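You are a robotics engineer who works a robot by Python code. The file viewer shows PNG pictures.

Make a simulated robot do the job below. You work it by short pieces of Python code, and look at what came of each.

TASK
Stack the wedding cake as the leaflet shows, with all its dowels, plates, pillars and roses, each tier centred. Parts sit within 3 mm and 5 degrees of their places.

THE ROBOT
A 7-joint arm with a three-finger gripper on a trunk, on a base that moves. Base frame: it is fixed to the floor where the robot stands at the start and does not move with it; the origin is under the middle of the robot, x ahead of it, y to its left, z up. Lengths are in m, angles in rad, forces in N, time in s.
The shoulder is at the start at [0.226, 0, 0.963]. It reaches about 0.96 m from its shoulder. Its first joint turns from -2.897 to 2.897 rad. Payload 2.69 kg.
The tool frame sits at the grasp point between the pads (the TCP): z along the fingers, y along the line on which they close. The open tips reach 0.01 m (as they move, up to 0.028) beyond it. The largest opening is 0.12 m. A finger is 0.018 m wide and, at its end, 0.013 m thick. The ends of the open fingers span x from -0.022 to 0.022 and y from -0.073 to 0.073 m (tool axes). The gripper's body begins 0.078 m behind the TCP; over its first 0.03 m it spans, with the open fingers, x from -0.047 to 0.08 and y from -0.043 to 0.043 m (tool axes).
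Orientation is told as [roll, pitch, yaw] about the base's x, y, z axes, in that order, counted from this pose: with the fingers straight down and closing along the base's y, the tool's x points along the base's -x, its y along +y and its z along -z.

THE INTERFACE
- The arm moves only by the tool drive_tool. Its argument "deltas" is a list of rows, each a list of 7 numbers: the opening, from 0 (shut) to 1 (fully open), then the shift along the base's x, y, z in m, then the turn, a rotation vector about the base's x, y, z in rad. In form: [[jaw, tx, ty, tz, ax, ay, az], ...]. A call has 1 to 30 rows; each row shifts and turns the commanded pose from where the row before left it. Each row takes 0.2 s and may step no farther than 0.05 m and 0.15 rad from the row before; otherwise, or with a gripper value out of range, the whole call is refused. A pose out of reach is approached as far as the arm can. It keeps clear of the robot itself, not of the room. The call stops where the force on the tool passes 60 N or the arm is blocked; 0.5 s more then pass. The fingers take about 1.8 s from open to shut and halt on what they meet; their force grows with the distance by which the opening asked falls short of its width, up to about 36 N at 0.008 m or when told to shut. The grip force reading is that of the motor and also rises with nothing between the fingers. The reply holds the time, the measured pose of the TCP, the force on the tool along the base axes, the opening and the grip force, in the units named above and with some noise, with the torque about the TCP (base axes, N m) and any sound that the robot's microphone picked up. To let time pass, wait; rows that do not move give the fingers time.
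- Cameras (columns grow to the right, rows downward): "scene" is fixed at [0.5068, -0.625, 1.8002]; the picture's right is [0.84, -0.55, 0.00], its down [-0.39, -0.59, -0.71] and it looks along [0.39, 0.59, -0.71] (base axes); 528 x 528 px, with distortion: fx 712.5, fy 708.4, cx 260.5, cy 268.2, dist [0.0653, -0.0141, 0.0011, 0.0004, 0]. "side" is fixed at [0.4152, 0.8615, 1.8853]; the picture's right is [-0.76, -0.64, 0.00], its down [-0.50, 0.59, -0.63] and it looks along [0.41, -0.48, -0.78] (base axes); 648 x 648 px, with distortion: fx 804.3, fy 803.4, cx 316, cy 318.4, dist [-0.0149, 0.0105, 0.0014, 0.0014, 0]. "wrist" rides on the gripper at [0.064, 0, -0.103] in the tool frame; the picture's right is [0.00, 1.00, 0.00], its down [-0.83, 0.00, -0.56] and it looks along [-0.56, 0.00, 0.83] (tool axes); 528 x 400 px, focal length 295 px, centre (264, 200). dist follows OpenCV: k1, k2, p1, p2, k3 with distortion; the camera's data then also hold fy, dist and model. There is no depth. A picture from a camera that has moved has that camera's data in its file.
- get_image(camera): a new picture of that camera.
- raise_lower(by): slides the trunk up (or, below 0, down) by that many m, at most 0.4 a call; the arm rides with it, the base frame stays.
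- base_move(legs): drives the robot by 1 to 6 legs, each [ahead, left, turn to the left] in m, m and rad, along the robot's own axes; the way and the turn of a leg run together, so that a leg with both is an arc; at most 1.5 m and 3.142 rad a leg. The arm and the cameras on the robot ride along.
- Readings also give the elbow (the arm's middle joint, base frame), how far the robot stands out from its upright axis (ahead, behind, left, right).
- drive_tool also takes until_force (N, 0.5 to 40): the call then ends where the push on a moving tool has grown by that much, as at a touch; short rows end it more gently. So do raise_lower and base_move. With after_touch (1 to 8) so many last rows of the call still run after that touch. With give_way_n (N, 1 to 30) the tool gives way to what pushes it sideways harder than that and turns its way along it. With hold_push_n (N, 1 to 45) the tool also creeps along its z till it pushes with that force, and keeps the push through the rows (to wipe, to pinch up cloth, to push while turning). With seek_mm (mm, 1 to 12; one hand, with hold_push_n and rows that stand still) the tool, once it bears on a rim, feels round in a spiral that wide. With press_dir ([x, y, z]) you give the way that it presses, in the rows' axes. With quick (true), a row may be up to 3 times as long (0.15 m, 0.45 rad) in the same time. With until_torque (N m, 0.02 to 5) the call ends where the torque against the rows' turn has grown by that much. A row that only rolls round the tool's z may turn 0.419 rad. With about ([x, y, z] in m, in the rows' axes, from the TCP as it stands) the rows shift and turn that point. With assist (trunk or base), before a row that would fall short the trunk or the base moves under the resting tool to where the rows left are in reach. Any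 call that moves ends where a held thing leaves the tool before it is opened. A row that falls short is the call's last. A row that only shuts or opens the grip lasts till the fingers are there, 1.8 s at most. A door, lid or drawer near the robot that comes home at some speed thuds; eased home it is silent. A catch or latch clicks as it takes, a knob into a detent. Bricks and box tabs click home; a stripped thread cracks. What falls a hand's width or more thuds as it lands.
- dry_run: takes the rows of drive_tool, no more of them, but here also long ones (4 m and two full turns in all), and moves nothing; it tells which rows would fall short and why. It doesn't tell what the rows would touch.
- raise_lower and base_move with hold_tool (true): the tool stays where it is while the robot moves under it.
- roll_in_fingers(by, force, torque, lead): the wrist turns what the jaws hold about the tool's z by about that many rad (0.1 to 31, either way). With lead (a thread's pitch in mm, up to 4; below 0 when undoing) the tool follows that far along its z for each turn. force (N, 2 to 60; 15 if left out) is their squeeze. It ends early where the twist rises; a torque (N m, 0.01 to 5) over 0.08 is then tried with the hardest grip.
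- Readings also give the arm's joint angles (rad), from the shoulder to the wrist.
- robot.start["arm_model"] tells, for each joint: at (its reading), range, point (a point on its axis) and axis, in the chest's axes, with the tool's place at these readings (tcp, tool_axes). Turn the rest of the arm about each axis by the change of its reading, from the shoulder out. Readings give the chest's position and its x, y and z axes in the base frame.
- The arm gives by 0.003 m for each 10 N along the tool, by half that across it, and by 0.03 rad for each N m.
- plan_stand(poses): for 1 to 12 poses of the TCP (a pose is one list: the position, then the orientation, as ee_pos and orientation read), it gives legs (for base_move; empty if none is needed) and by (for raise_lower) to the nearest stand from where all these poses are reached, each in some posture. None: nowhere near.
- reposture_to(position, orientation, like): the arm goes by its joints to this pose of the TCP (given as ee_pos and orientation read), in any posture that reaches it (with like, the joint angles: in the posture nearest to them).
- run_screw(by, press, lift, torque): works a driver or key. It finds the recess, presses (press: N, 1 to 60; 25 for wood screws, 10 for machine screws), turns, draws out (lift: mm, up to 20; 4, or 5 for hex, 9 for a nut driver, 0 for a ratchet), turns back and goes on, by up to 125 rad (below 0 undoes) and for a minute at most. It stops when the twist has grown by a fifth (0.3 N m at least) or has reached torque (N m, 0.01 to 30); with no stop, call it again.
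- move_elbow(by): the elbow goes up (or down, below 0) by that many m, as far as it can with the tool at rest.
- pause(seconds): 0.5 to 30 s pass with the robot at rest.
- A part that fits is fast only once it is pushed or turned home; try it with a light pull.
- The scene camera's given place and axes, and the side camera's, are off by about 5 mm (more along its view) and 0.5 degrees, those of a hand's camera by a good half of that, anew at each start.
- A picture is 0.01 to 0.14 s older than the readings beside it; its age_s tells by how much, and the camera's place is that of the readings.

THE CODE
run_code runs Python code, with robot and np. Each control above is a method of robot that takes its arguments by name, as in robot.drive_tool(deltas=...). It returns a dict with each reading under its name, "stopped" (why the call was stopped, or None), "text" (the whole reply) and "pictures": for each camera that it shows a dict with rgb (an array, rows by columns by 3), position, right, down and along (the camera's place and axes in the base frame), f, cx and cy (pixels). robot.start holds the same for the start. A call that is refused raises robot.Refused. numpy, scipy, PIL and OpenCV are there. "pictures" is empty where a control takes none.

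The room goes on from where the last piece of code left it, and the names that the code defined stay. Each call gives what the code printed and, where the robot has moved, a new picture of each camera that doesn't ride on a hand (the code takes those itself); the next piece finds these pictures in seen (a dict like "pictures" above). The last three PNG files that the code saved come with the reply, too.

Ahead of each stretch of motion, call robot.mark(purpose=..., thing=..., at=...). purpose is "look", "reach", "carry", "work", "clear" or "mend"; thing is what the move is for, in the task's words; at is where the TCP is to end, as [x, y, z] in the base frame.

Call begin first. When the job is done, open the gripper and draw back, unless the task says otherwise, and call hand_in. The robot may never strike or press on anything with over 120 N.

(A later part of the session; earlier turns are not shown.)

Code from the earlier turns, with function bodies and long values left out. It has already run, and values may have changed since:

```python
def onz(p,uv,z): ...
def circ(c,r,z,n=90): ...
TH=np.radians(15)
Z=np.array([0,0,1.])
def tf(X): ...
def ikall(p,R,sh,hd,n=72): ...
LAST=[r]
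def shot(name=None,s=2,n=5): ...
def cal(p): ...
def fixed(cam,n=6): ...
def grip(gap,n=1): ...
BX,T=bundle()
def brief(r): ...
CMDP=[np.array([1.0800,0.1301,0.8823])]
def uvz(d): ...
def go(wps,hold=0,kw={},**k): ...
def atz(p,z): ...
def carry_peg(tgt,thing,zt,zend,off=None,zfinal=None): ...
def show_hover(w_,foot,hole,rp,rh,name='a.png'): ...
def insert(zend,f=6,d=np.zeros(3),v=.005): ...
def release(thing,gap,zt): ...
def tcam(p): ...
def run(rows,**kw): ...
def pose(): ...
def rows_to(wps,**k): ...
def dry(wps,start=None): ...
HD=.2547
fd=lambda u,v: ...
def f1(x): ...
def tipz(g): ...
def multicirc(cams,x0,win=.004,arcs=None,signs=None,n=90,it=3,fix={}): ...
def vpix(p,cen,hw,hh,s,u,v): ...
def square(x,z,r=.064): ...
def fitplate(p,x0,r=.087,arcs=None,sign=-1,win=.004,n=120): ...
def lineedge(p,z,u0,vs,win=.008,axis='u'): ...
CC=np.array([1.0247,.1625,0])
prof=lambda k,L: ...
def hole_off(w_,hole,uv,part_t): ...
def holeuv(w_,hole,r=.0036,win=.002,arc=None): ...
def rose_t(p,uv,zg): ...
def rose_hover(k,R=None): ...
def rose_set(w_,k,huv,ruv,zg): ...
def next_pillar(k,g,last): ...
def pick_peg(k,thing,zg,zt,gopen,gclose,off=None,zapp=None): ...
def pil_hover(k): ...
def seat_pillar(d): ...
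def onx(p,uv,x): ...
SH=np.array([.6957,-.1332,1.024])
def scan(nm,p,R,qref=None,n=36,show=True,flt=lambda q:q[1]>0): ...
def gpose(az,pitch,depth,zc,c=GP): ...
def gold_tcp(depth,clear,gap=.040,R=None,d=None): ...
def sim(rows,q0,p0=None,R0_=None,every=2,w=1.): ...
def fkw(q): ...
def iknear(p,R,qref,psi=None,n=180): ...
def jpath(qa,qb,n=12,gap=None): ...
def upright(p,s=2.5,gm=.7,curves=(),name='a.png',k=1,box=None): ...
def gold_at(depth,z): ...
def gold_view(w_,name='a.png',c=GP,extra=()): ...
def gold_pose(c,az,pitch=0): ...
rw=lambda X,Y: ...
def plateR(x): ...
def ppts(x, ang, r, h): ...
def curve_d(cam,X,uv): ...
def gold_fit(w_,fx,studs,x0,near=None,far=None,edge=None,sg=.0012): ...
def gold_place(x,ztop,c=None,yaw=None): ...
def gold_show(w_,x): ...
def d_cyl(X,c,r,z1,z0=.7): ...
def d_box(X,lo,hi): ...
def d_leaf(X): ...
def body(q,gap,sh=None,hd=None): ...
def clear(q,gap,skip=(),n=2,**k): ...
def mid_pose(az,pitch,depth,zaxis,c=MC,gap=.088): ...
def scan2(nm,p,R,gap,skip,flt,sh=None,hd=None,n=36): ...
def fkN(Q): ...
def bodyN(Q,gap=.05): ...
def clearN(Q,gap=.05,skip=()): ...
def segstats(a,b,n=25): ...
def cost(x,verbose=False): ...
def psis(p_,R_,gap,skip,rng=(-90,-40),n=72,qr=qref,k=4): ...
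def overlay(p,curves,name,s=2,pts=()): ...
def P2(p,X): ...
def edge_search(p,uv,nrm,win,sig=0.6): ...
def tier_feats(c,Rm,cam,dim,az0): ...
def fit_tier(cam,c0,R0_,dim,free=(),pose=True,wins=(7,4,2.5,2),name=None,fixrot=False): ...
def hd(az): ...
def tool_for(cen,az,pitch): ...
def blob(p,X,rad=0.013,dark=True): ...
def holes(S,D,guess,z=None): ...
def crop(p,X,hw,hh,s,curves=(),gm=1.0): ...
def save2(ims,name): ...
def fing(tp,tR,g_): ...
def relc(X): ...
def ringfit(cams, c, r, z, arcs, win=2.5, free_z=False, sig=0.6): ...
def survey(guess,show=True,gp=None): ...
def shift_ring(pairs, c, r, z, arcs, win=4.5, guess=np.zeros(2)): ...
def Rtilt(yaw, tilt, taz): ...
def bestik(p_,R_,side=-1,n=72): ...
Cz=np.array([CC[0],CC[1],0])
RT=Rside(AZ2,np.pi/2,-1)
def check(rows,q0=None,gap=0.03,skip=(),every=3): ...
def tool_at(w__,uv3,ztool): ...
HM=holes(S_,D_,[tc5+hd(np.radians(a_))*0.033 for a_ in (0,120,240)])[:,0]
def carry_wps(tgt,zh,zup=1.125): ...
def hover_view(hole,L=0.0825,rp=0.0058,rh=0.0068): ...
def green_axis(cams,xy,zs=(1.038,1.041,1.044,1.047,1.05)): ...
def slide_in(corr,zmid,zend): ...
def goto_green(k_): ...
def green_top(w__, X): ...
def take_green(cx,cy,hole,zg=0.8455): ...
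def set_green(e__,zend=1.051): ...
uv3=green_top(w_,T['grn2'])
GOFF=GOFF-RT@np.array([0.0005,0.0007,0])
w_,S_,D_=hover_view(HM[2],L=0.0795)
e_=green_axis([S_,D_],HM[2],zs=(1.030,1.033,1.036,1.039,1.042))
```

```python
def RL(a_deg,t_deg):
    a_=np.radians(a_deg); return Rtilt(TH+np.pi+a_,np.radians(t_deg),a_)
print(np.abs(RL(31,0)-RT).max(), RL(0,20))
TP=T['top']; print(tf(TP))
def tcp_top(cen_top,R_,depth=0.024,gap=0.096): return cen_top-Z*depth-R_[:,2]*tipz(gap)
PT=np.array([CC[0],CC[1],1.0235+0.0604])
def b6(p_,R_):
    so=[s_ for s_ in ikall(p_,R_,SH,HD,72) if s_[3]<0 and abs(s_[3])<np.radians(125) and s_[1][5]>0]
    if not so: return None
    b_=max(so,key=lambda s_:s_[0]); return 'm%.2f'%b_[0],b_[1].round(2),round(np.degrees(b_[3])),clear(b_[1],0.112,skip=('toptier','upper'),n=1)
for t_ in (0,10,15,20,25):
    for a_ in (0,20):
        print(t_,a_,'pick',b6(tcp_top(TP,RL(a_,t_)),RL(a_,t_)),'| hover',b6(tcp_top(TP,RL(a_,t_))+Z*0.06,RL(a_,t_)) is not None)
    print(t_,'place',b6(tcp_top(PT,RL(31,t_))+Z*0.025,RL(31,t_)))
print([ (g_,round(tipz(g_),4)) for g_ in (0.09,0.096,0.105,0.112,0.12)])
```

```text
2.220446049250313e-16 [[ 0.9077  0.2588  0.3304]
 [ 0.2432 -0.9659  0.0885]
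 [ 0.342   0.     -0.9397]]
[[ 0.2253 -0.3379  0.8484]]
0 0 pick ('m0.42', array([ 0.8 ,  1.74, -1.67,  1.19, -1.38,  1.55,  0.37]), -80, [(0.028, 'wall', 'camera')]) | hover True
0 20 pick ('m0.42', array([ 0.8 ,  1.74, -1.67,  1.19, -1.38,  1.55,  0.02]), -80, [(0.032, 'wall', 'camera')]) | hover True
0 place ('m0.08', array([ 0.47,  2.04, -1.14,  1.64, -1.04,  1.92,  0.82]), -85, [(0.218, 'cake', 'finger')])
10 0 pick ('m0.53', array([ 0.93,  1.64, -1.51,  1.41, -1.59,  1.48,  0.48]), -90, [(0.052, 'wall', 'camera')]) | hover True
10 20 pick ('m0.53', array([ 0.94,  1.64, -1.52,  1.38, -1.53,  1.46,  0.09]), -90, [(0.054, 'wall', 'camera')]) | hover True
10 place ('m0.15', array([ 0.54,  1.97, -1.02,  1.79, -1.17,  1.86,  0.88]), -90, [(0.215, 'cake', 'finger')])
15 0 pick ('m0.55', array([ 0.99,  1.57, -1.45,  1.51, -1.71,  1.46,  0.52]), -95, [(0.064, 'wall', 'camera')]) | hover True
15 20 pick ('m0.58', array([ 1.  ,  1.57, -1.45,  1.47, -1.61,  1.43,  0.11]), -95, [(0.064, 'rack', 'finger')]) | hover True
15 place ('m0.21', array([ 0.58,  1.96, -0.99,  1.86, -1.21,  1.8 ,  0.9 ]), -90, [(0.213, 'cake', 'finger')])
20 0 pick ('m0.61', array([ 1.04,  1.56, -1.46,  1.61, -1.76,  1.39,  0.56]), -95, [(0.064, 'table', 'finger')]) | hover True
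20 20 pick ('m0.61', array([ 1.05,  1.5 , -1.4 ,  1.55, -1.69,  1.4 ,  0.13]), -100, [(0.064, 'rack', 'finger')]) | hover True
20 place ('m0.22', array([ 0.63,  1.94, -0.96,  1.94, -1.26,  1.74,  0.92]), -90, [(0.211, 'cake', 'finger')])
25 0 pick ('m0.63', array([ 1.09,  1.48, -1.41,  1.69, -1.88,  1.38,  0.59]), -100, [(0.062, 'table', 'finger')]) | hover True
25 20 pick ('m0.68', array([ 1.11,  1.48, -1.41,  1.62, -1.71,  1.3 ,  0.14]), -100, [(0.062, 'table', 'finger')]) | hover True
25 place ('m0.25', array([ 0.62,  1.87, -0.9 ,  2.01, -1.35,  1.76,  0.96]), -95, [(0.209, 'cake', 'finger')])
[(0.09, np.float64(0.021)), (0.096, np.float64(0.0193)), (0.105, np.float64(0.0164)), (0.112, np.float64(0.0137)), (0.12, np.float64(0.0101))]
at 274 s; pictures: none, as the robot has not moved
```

```python
robot.mark(purpose='reach',thing='top tier',at=[float(TP[0]),float(TP[1]),0.8437])
p_=CMDP[0]
wps=[(atz(p_,1.08),RT,None),(atz(p_+(TP-p_)*0.4,1.08),RT,0.06),(atz(p_+(TP-p_)*0.9,0.97),RT,0.112),(atz(TP,0.92),RT,0.112),(atz(TP,0.873),RT,0.112)]
rows_=rows_to(wps,v=0.04); qn=check(rows_,every=2)
d_=robot.dry_run(deltas=[list(map(float,x)) for x in rows_])['text']; print(d_)
if 'every row' in d_:
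    r_=go(wps,v=0.04)
    print(LAST[0]['joint angles'],LAST[0]['elbow'])
    w_=shot(); wc=cal(w_)
    overlay(wc,[circ(TP,0.047,0.8475,90),circ(TP,0.056,0.792,90),circ(TP,0.003,0.8484,12)],'/tmp/a.png',s=3)
```

```text
0 [-0.017 -0.028  1.058] [ 0.6   1.98 -1.15  1.83 -1.04  1.84  0.85] m0.17 -84 [(0.01, 'upper', 'finger'), (0.158, 'cake', 'finger')]
2 [-0.001 -0.048  1.08 ] [ 0.63  2.01 -1.13  1.76 -1.03  1.87  0.76] m0.14 -84 [(0.031, 'upper', 'finger'), (0.179, 'cake', 'finger')]
4 [ 0.045 -0.107  1.08 ] [ 0.74  2.02 -1.18  1.67 -1.07  1.88  0.55] m0.13 -84 [(0.032, 'upper', 'finger'), (0.18, 'cake', 'finger')]
6 [ 0.09  -0.165  1.071] [ 0.8   2.01 -1.25  1.56 -1.12  1.87  0.36] m0.14 -84 [(0.058, 'upper', 'finger'), (0.173, 'wall', 'camera')]
8 [ 0.13  -0.216  1.034] [ 0.83  1.96 -1.34  1.48 -1.19  1.82  0.2 ] m0.18 -84 [(0.11, 'upper', 'finger'), (0.132, 'wall', 'camera')]
10 [ 0.171 -0.268  0.997] [ 0.83  1.91 -1.42  1.35 -1.27  1.78  0.03] m0.23 -84 [(0.092, 'wall', 'camera'), (0.13, 'toptier', 'finger')]
12 [ 0.208 -0.316  0.955] [ 0.8   1.85 -1.5   1.19 -1.33  1.73 -0.13] m0.28 -84 [(0.054, 'wall', 'camera'), (0.092, 'toptier', 'finger')]
14 [ 0.225 -0.338  0.898] [ 0.79  1.77 -1.57  1.14 -1.39  1.66 -0.19] m0.35 -84 [(0.035, 'toptier', 'finger'), (0.037, 'wall', 'camera')]
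16 [ 0.225 -0.338  0.873] [ 0.8   1.74 -1.58  1.17 -1.41  1.62 -0.18] m0.38 -84 [(0.01, 'toptier', 'finger'), (0.037, 'wall', 'camera')]
every row is in reach
t 278.0 pos [1.3288, -0.1048, 0.8729] ori [0.001, 0.005, -2.338] F [0.0, 0.3, 0.3] T [-0.01, -0.03, 0.0] gap 0.1129 gf 0.0 
      ee-cmd [-0.63 -0.55 -0.1 ] cam-cmd [-0.27  1.42  0.14]
[0.801, 1.702, -1.529, 1.175, -1.466, 1.655, -0.169] [1.0206, -0.2912, 1.0727]
at 278 s; pictures: scene, side, a.png
```

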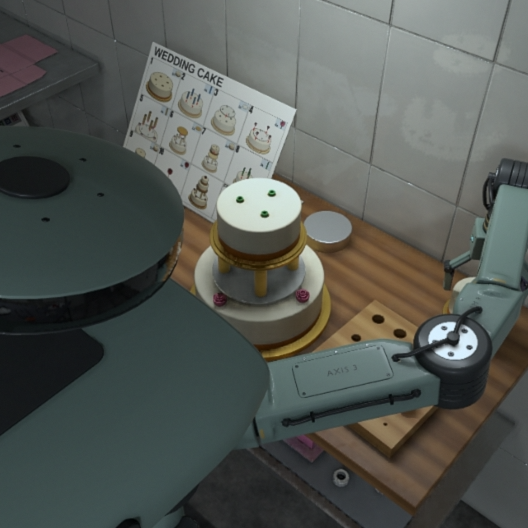

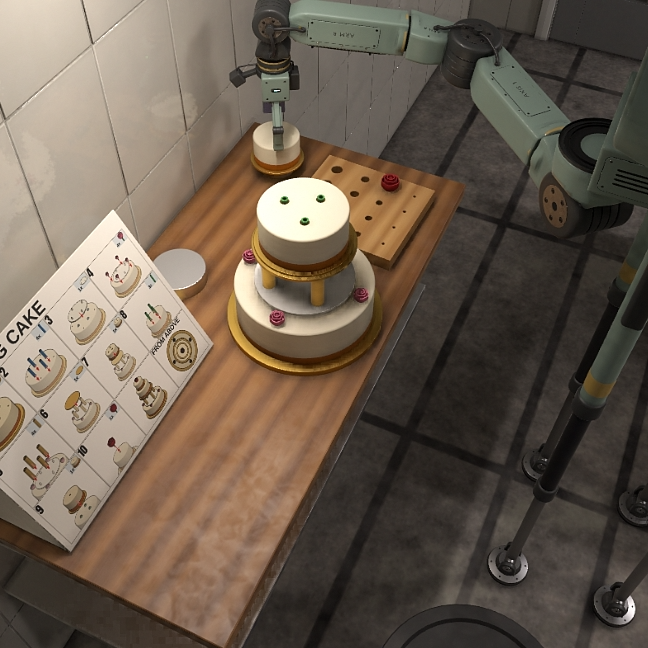

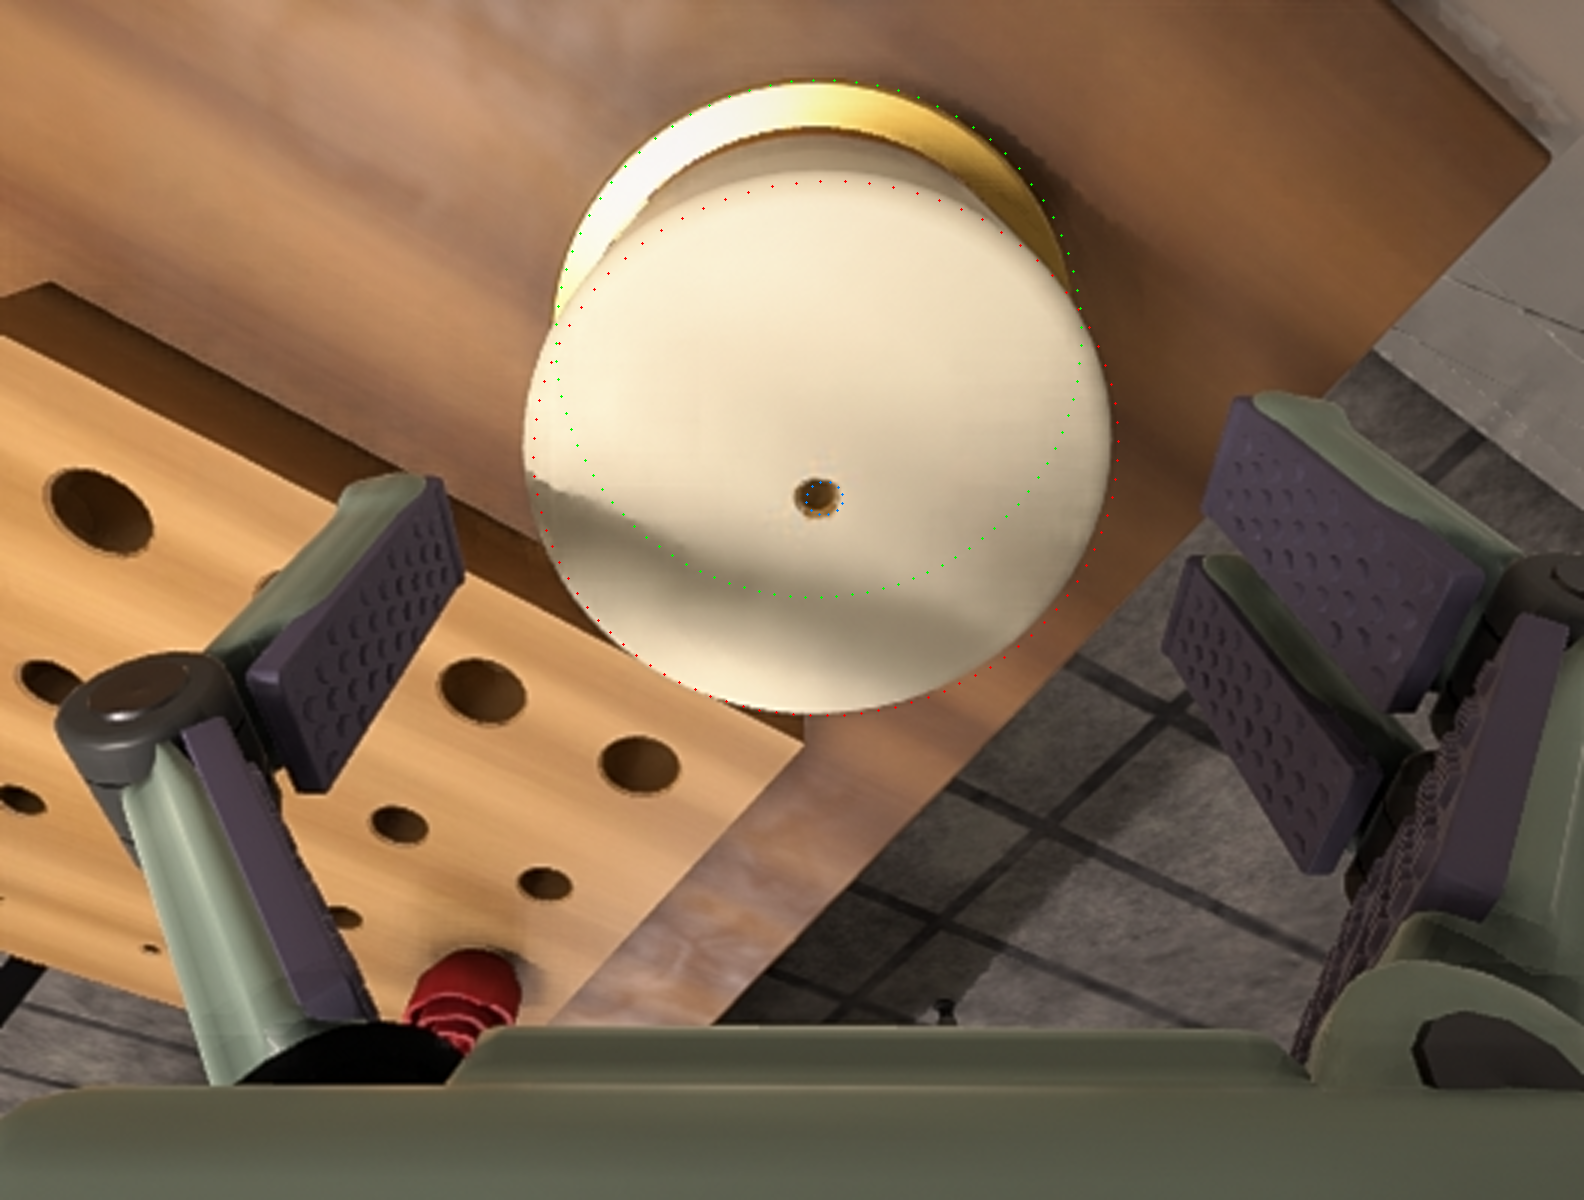

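```python
e_=tool_at(w_,(817,498),w_['tool'][0][2]-0.8484); print(e_)
pg=atz(CMDP[0]+RT@np.r_[e_[:2],0]*0.9,0.8437)
go([(pg,RT,None)],v=0.012)
w0t=shot()
e_=tool_at(w0t,(np.array(blob(w0t,TP) if False else blob(cal(w0t),TP,rad=0.007))+.5)*3-.5,w0t['tool'][0][2]-0.8484); print(e_)
grip(0.0925)
w_=shot('/tmp/a.png',s=3)
```

```text
[ 0.0002 -0.0009  0.0246]
t 279.2 pos [1.3294, -0.1041, 0.8434] ori [0.001, 0.003, -2.34] F [-0.8, 0.6, -1.1] T [0.03, -0.05, 0.01] gap 0.1129 gf 0.1 
      ee-cmd [ 0.71 -0.92 -0.3 ] cam-cmd [ 0.68  1.43 -0.16]
[ 0.0003 -0.     -0.0049]
t 279.9 pos [1.3293, -0.1042, 0.8437] ori [0.001, 0.005, -2.34] F [0.8, 0.3, 1.3] T [0.01, 0.01, -0.03] gap 0.0944 gf 6.5 
   > mean force: [0.02, -0.03, 0.16]
      ee-cmd [ 0.13 -1.    0.16] cam-cmd [0.22 1.36 0.28]
at 280 s; pictures: scene, side, a.png
```

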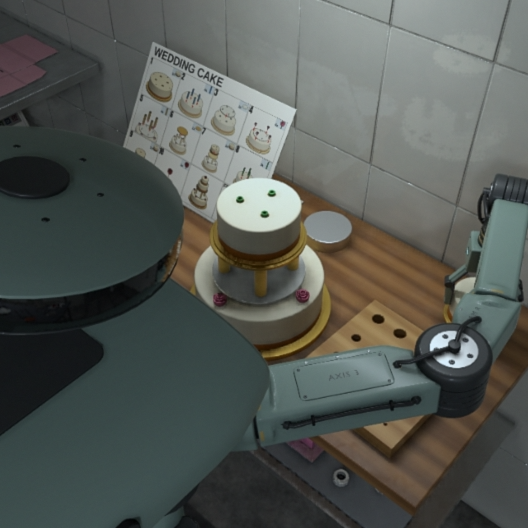

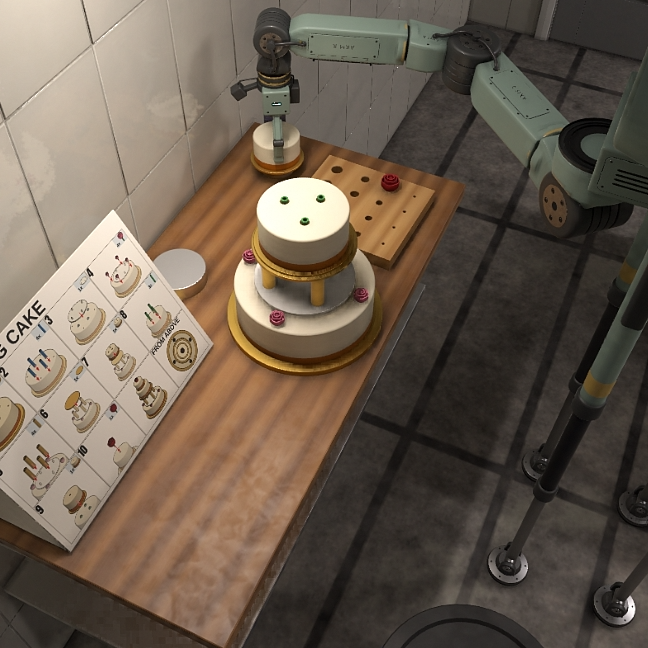

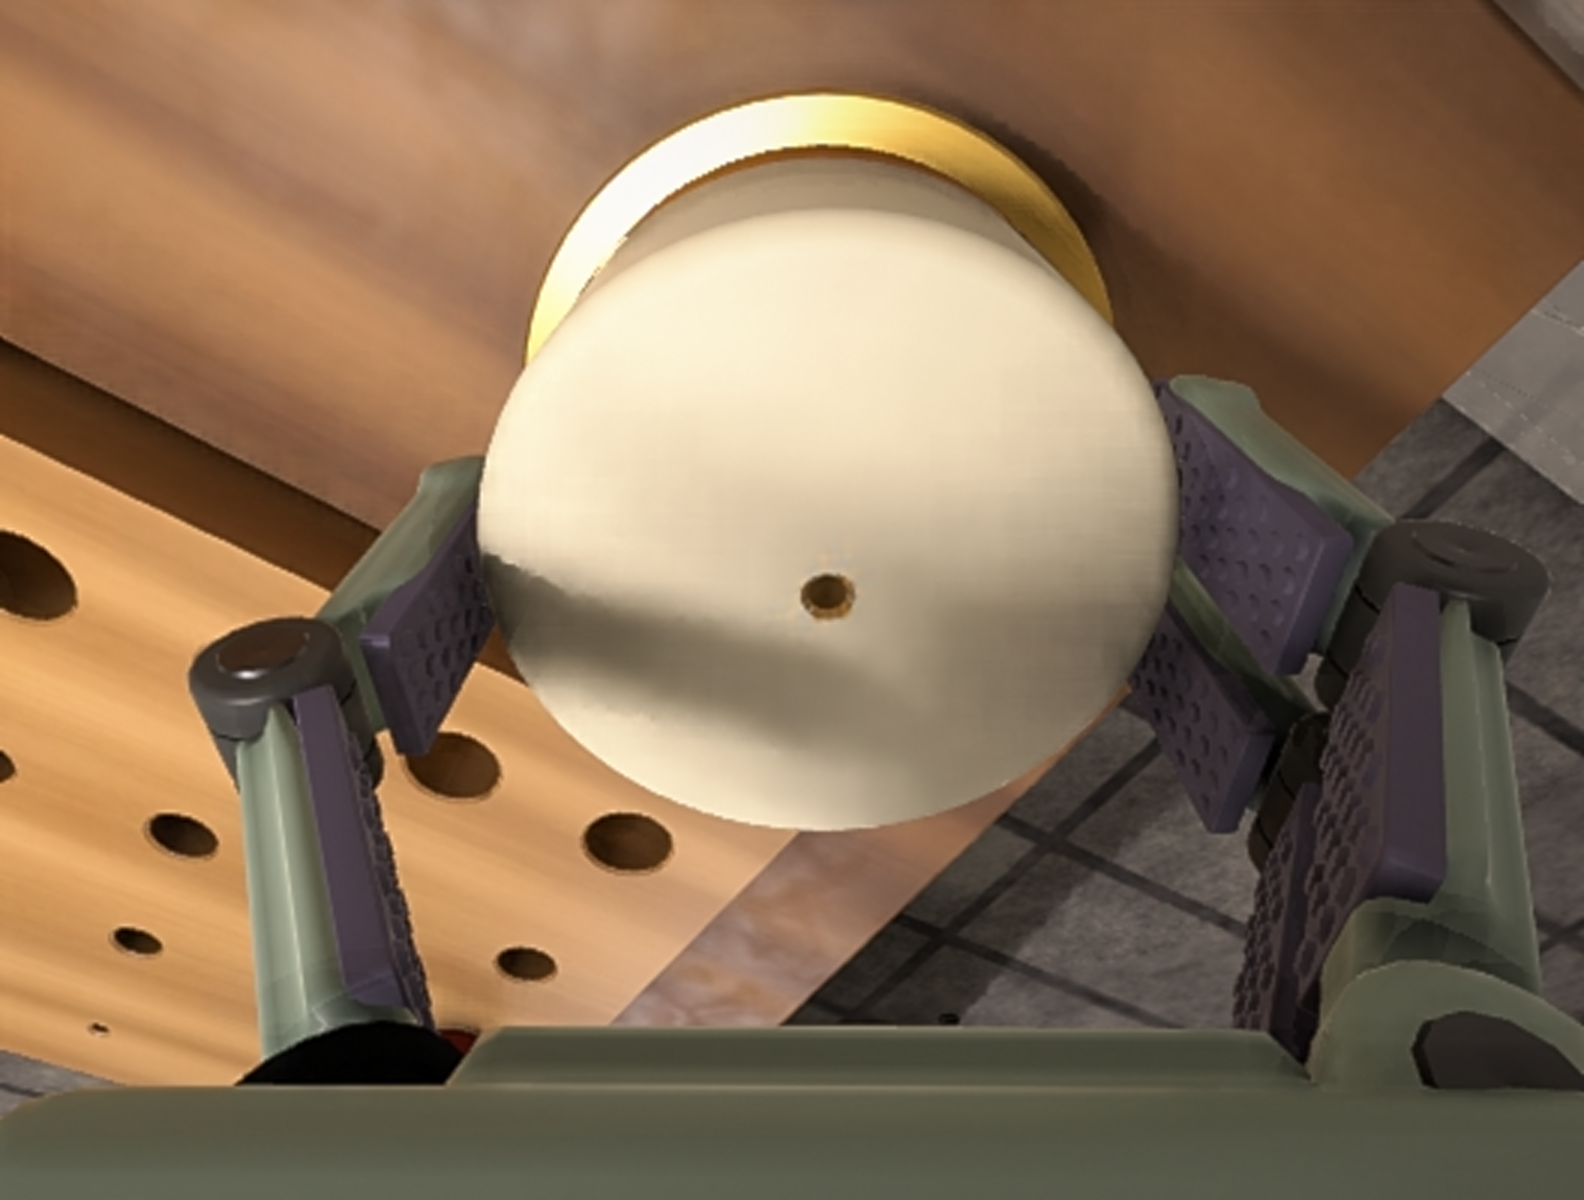

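```python
grip(0.0893)
wtg=shot()
robot.mark(purpose='carry',thing='top tier',at=[float(CC[0]),float(CC[1]),1.079])
go([(CMDP[0]+Z*0.03,RT,None)],v=0.012,hold=2)
w_=shot('/tmp/a.png',s=3)
def hole_px(w__,guess=(828,596)):
    im=np.asarray(w__['f64'],float)[...,2]; uv=(np.array(guess,float)+.5)/3-.5
    yy,xx=np.mgrid[0:im.shape[0],0:im.shape[1]]
    for _ in range(4):
        m_=np.hypot(xx-uv[0],yy-uv[1])<16; hi=np.percentile(im[m_],60); lo=im[m_].min()
        ww=np.clip((hi-im)/(hi-lo)*2.5-0.5,0,1)*m_; uv=np.array([(ww*xx).sum(),(ww*yy).sum()])/ww.sum()
    return (uv+.5)*3-.5
print(hole_px(w0t),hole_px(wtg),hole_px(w_))
```

```text
t 280.5 pos [1.3293, -0.1042, 0.8439] ori [0.001, 0.005, -2.34] F [-0.8, 0.5, 0.2] T [0.02, -0.04, 0.0] gap 0.093 gf 15.4 
   > mean force: [0.1, -0.11, 0.52]
      ee-cmd [ 0.13 -1.    0.36] cam-cmd [0.2  1.41 0.47]
t 281.8 pos [1.3287, -0.1027, 0.8741] ori [0.001, 0.003, -2.338] F [0.4, -0.4, -2.7] T [-0.01, -0.02, 0.05] gap 0.093 gf 15.6 
   > mean force: [-0.08, 0.0, -1.9]
      ee-cmd [-0.06  0.6   0.56] cam-cmd [-0.62  0.81 -1.27]
[827.5329 597.8287] [826.9268 595.2914] [826.8353 595.2269]
at 282 s; pictures: scene, side, a.png
```

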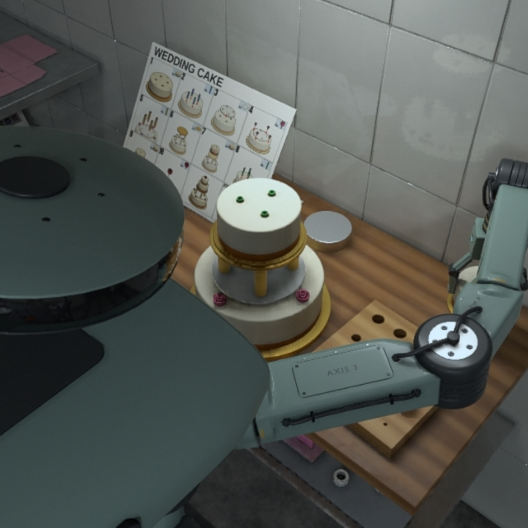

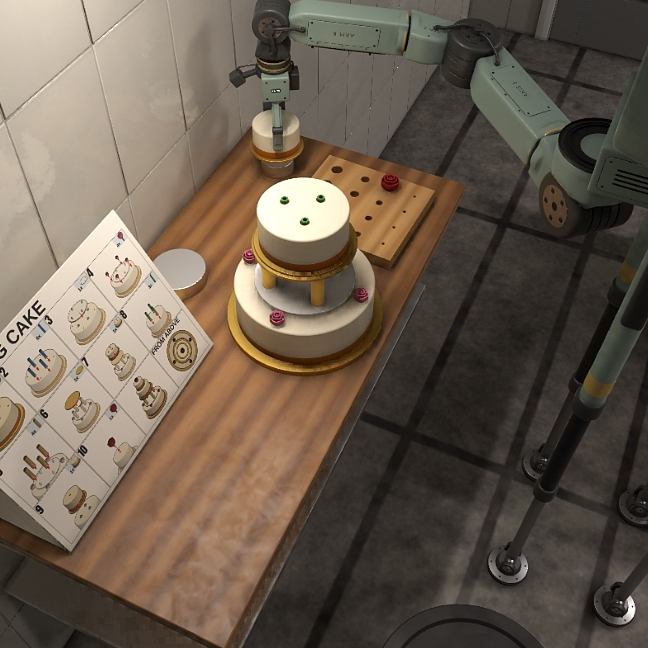

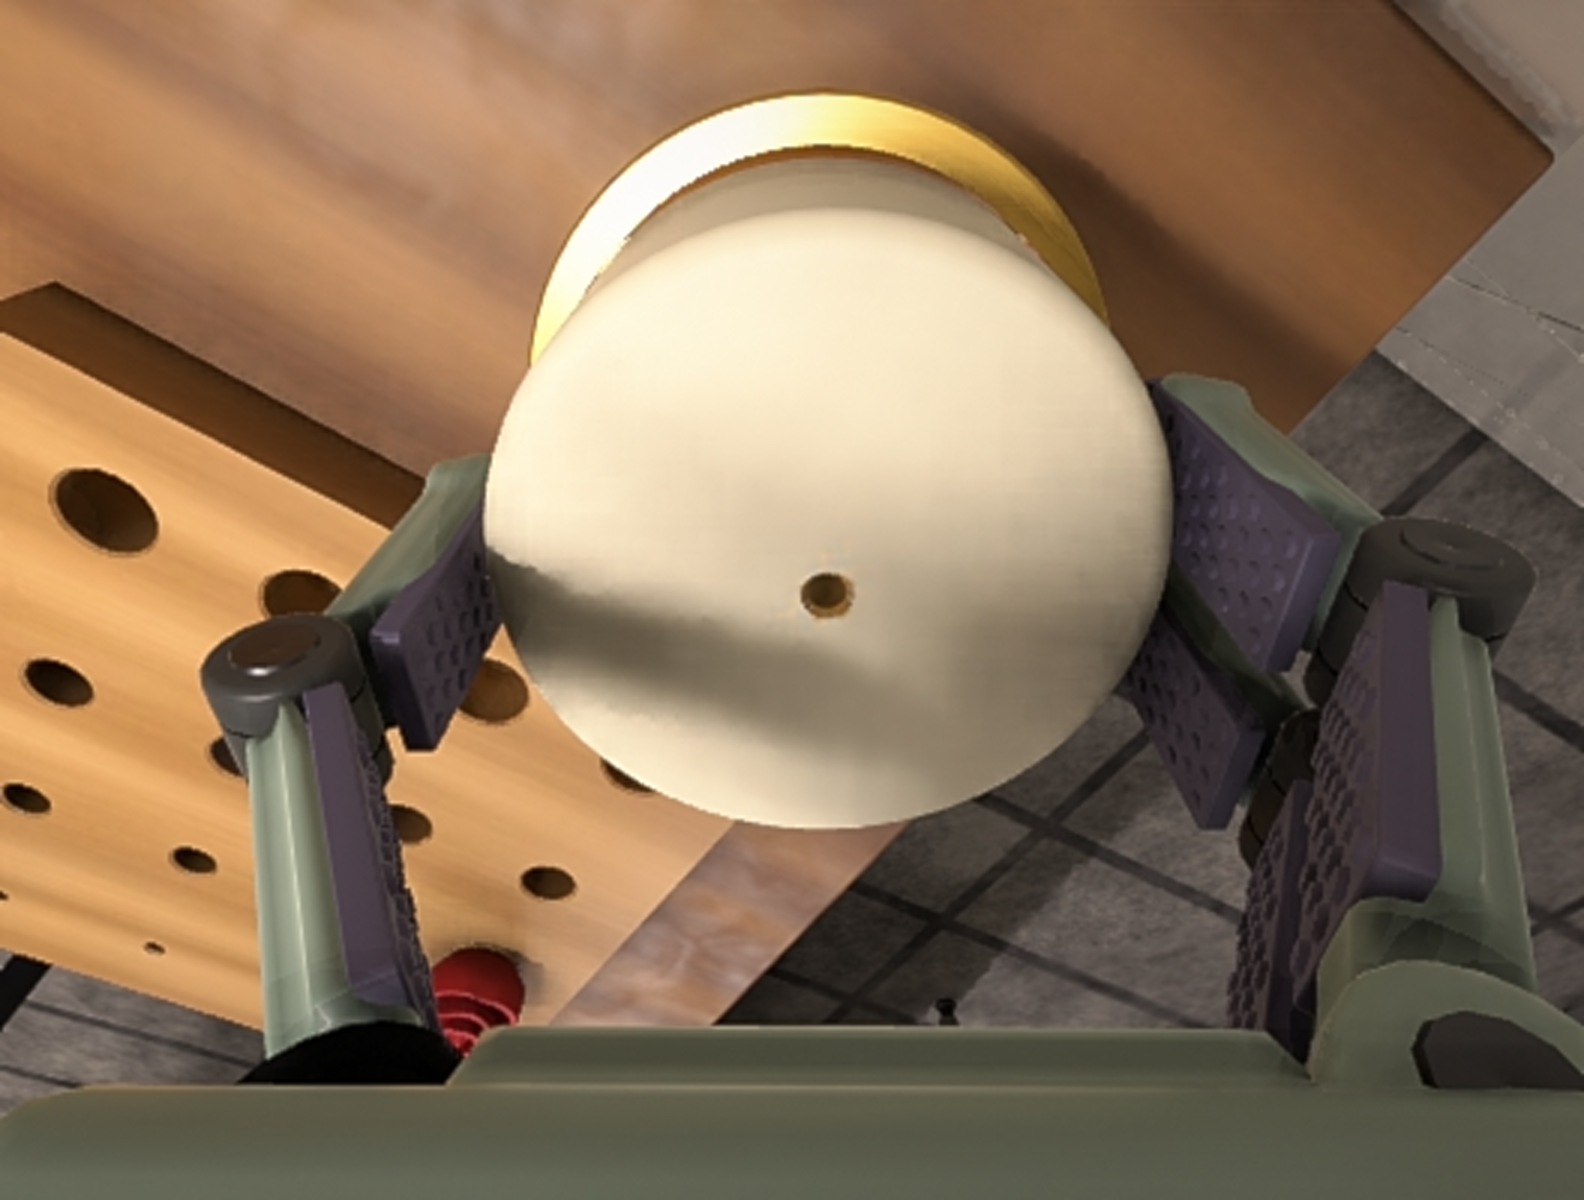

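```python
MT=np.r_[HM.mean(0)[:2],0]
tgt=(MT+Cz)/2+RT@np.array([-0.0003,-0.0008,0]); p_=CMDP[0]
dl=tgt-p_
wps=[(atz(p_+dl*0.03,0.93),RT,None),(atz(p_+dl*0.25,1.06),RT,None),(atz(p_+dl*0.5,1.113),RT,None),(atz(p_+dl*0.92,1.113),RT,None),(atz(tgt,1.1),RT,None),(atz(tgt,1.088),RT,None)]
rows_=rows_to(wps,v=0.032,acc=0.008); qn=check(rows_,every=3)
print(set(round(x[0],5) for x in rows_))
d_=robot.dry_run(deltas=[list(map(float,x)) for x in rows_])['text']; print(d_)
if 'every row' in d_:
    go(wps,v=0.032,acc=0.008)
    print(LAST[0]['joint angles'])
    w_=shot('/tmp/b.png',s=2); print(hole_px(w_))
    S_=fixed('scene'); D_=fixed('side')
    tp,tR=w_['tool']; ctop=tp+Z*0.0047
    cv_=[circ(MT,0.0718,1.018,90),circ(ctop,0.056,ctop[2]-0.056,90),circ(ctop,0.047,ctop[2]-0.001,90)]
    save2([crop(S_,MT+Z*1.05,58,62,7,cv_,0.8),crop(D_,MT+Z*1.05,62,62,7,cv_)],'/tmp/a.png')
```

```text
0 [ 0.224 -0.336  0.878] [ 0.8   1.72 -1.54  1.17 -1.45  1.66 -0.17] m0.35 -87 [(0.008, 'toptier', 'finger'), (0.038, 'wall', 'camera')]
3 [ 0.215 -0.322  0.937] [ 0.79  1.79 -1.48  1.17 -1.4   1.74 -0.14] m0.27 -87 [(0.047, 'wall', 'camera'), (0.067, 'toptier', 'finger')]
6 [ 0.185 -0.278  1.016] [ 0.79  1.93 -1.43  1.24 -1.27  1.81 -0.03] m0.20 -84 [(0.077, 'wall', 'camera'), (0.146, 'toptier', 'finger')]
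9 [ 0.148 -0.222  1.079] [ 0.77  2.05 -1.37  1.3  -1.14  1.87  0.1 ] m0.12 -81 [(0.115, 'wall', 'camera'), (0.125, 'upper', 'finger')]
12 [ 0.099 -0.15   1.113] [ 0.72  2.1  -1.27  1.42 -1.07  1.91  0.31] m0.07 -81 [(0.079, 'upper', 'finger'), (0.163, 'wall', 'camera')]
15 [ 0.046 -0.07   1.113] [ 0.63  2.1  -1.2   1.55 -1.02  1.9   0.57] m0.07 -81 [(0.072, 'upper', 'finger'), (0.216, 'wall', 'camera')]
18 [ 0.003 -0.006  1.101] [ 0.49  2.04 -1.15  1.64 -1.04  1.91  0.8 ] m0.10 -84 [(0.06, 'upper', 'finger'), (0.208, 'cake', 'finger')]
20 [-0.    -0.001  1.088] [ 0.49  2.03 -1.16  1.68 -1.05  1.89  0.82] m0.12 -84 [(0.047, 'upper', 'finger'), (0.195, 'cake', 'finger')]
{np.float64(0.74417)}
every row is in reach
t 286.4 pos [1.025, 0.1621, 1.0886] ori [0.001, 0.003, -2.34] F [0.5, -0.2, -3.1] T [-0.07, 0.01, 0.01] gap 0.093 gf 15.3 
      ee-cmd [ 0.68 -1.3   0.6 ] cam-cmd [-0.09 -0.64  1.58]
[0.522, 2.098, -1.21, 1.676, -0.991, 1.822, 0.78]
[826.9767 595.3718]
at 286 s; pictures: scene, side, b.png, a.png
```

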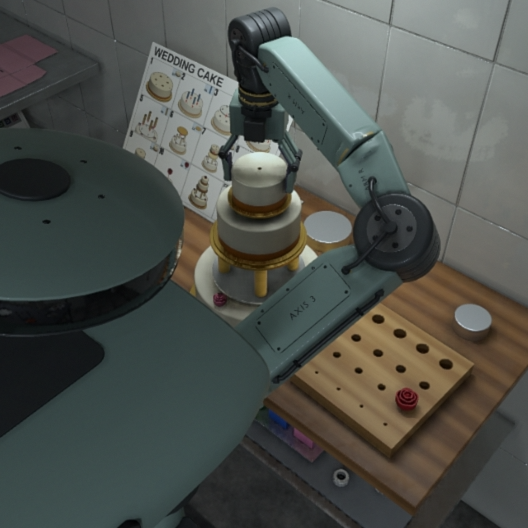

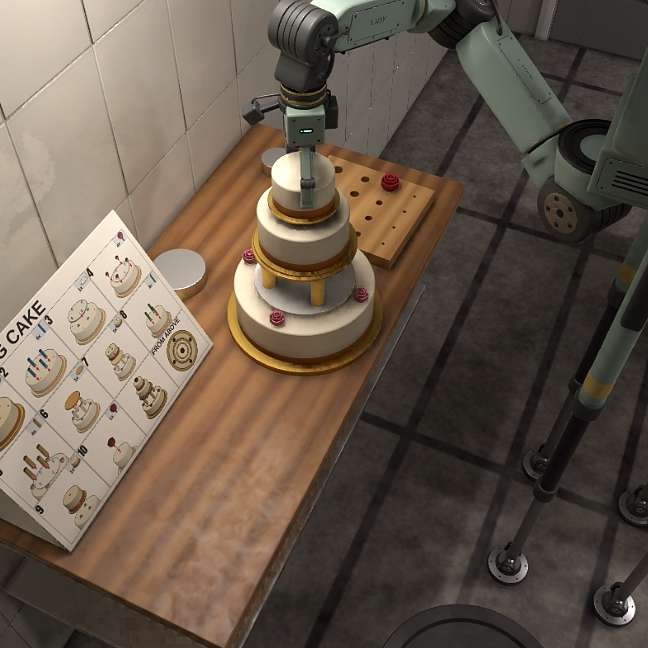

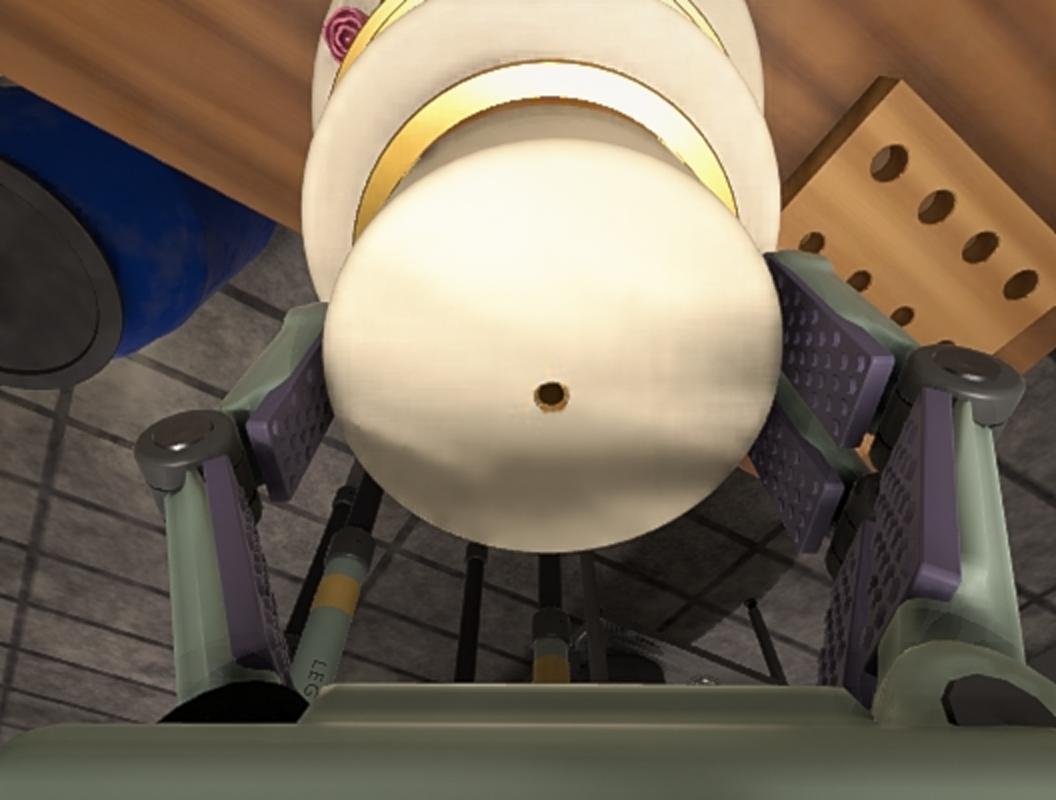

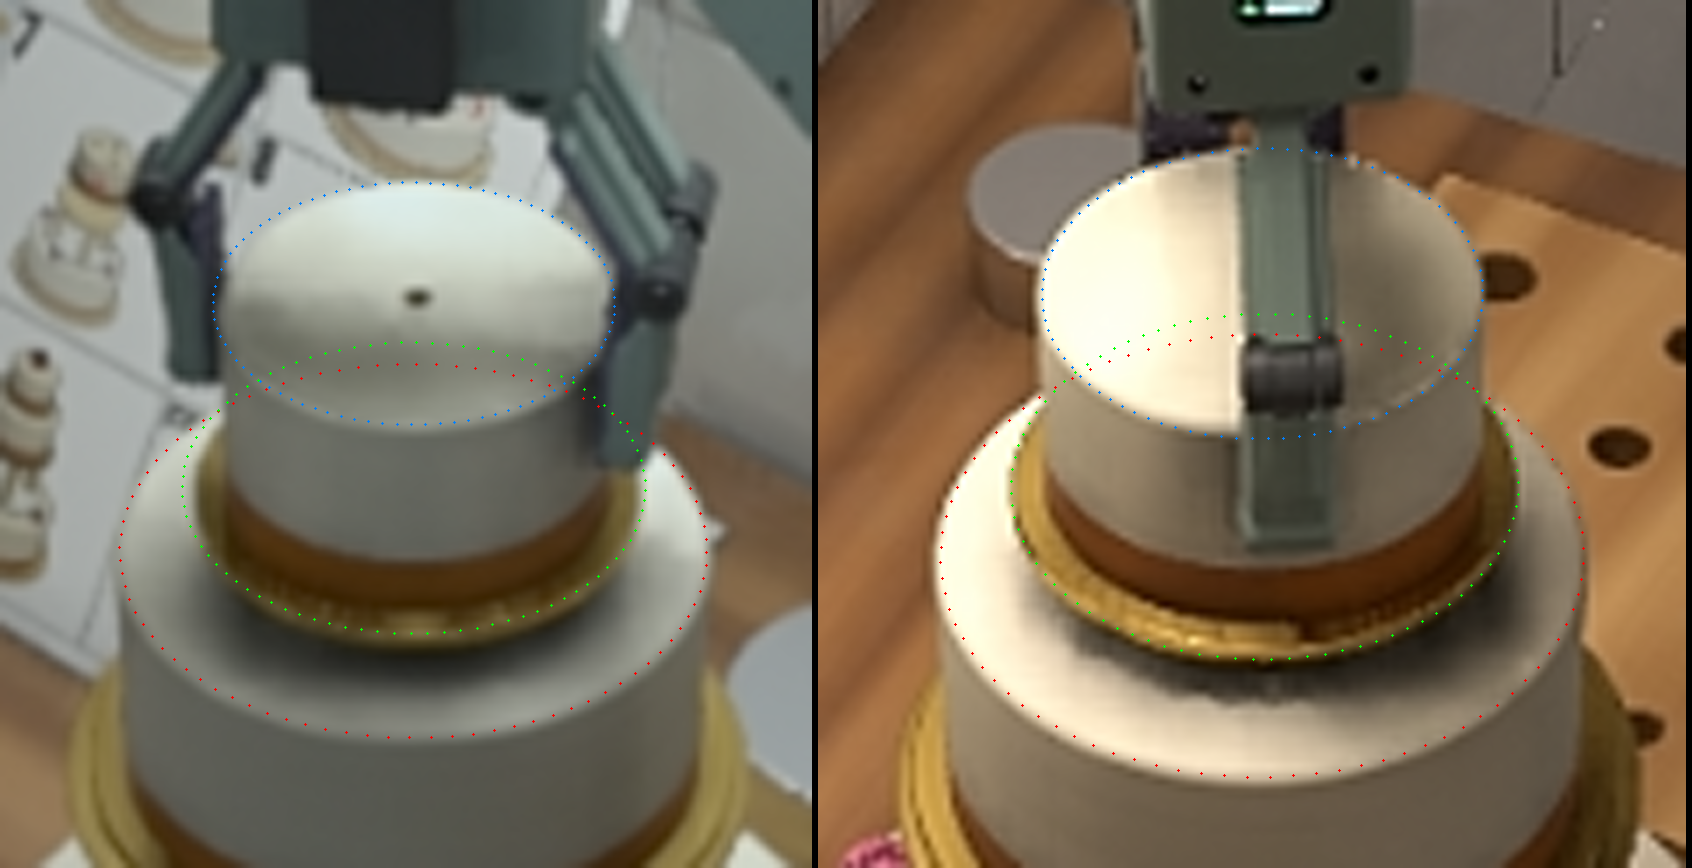

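```python
def cyl_axis(cams,xy,r,zs,win=1.8,verbose=True):
    A=[];B=[]
    for p in cams:
        dv=np.r_[xy[:2],0]-np.r_[np.asarray(p['position'])[:2],0]; D=np.linalg.norm(dv); dv/=D; n_=np.cross(dv,Z)
        res=[]
        for z_ in zs:
            pair=[]
            for sg in (-1,1):
                X=np.r_[xy[:2],z_]+sg*n_*r*np.sqrt(1-(r/D)**2)-dv*r*r/D
                uv=P2(p,X); tg=P2(p,X+Z*1e-3)-uv; tg/=np.linalg.norm(tg); nr=np.c_[tg[:,1],-tg[:,0]]
                J=((P2(p,X+n_*1e-3)-uv)*nr).sum()
                ob,st=edge_search(p,uv,nr,win); pair.append(((ob-uv)*nr).sum()/J if st[0]>4 else np.nan)
            res.append(((pair[0]+pair[1])/2,(pair[1]-pair[0])/2))
        res=np.array(res)
        if verbose: print('  off',res[:,0].round(1),'dr',res[:,1].round(1))
        A.append(n_[:2]); B.append(np.nanmedian(res[:,0])*1e-3)
    return np.r_[xy[:2]+np.linalg.solve(np.array(A),np.array(B)),0]
print('mid'); cm=cyl_axis([S_,D_],MT,0.0728,np.arange(0.975,1.012,0.005))
print('top'); ct_=cyl_axis([S_,D_],ctop,0.0475,np.arange(1.042,1.062,0.003))
print('bot'); cb=cyl_axis([S_,D_],Cz,0.1255,np.arange(0.80,0.845,0.006),win=2.5)
hs=np.asarray(onz(S_,blob(S_,ctop,rad=0.008),ctop[2])).ravel()
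print('mid',cm,'top',ct_,'bot',cb,'hole(scene)',hs)
print('top-mid tool',((ct_-cm)@RT*1e3).round(1),'top-CC',((ct_-Cz)@RT*1e3).round(1),'hole-MT',((hs-MT)@RT*1e3).round(1)[:2])
```

```text
mid
  off [-0.4 -0.5 -0.9 -0.1  nan -1.6 -1.2 -0.9] dr [ 0.  -0.  -0.1  0.3  nan -1.4 -0.7  0.2]
  off [-0.3  nan  nan  1.   nan  1.1  0.6  0.1] dr [ 0.3  nan  nan  1.3  nan -1.  -0.1  0.3]
top
  off [ nan  nan -2.2 -2.4 -1.5  0.   0.3] dr [ nan  nan  1.   0.2 -0.5 -1.4 -1.7]
  off [-1.8 -1.3 -0.9 -0.2  nan  nan  0.1] dr [-0.4  0.1  0.3  0.6  nan  nan  2.6]
bot
  off [nan nan nan nan nan nan nan nan] dr [nan nan nan nan nan nan nan nan]
code123:17: RuntimeWarning: All-NaN slice encountered
  A.append(n_[:2]); B.append(np.nanmedian(res[:,0])*1e-3)
  off [-0.7 -0.  -0.   nan  nan  nan -0.2  0.1] dr [-3.5 -3.4 -3.6  nan  nan  nan -4.4 -4. ]
mid [1.024  0.1634 0.    ] top [1.024  0.1644 0.    ] bot [nan nan  0.] hole(scene) [1.0201 0.1554 1.0935]
top-mid tool [ 0.8 -0.7  0. ] top-CC [ 0.9 -1.8  0. ] hole-MT [-8.9  2. ]
at 286 s; pictures: none, as the robot has not moved
```

```python
go([(CMDP[0]+RT@np.array([0.0002,-0.0013,0])-Z*0.006,RT,None)],v=0.003)
w_=shot(); S_=fixed('scene'); D_=fixed('side')
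tp,tR=w_['tool']; ztop=tp[2]+0.0047
cv_=[circ(MT,0.0718,1.018,120),circ(MT,0.0555,ztop-0.056,120),circ(MT,0.047,ztop-0.001,120),circ(MT,0.003,ztop,10)]
save2([crop(S_,MT+Z*1.05,46,48,10,cv_,0.8),crop(D_,MT+Z*1.05,50,48,10,cv_)],'/tmp/a.png')
ct=tcam(w_)
cv2_=[circ([0,0],0.0718,tp[2]-1.018,120),circ([0,0],0.0555,0.0517,120),circ([0,0],0.047,-0.0037,120)]
overlay(ct,cv2_,'/tmp/b.png',s=3)
```

```text
t 287.4 pos [1.025, 0.1632, 1.0812] ori [0.001, 0.003, -2.34] F [0.3, -0.5, -1.5] T [0.02, 0.02, 0.0] gap 0.093 gf 15.6 
      ee-cmd [ 1.22 -0.78 -1.44] cam-cmd [-0.45  0.57 -0.66]
at 287 s; pictures: scene, side, a.png, b.png
```

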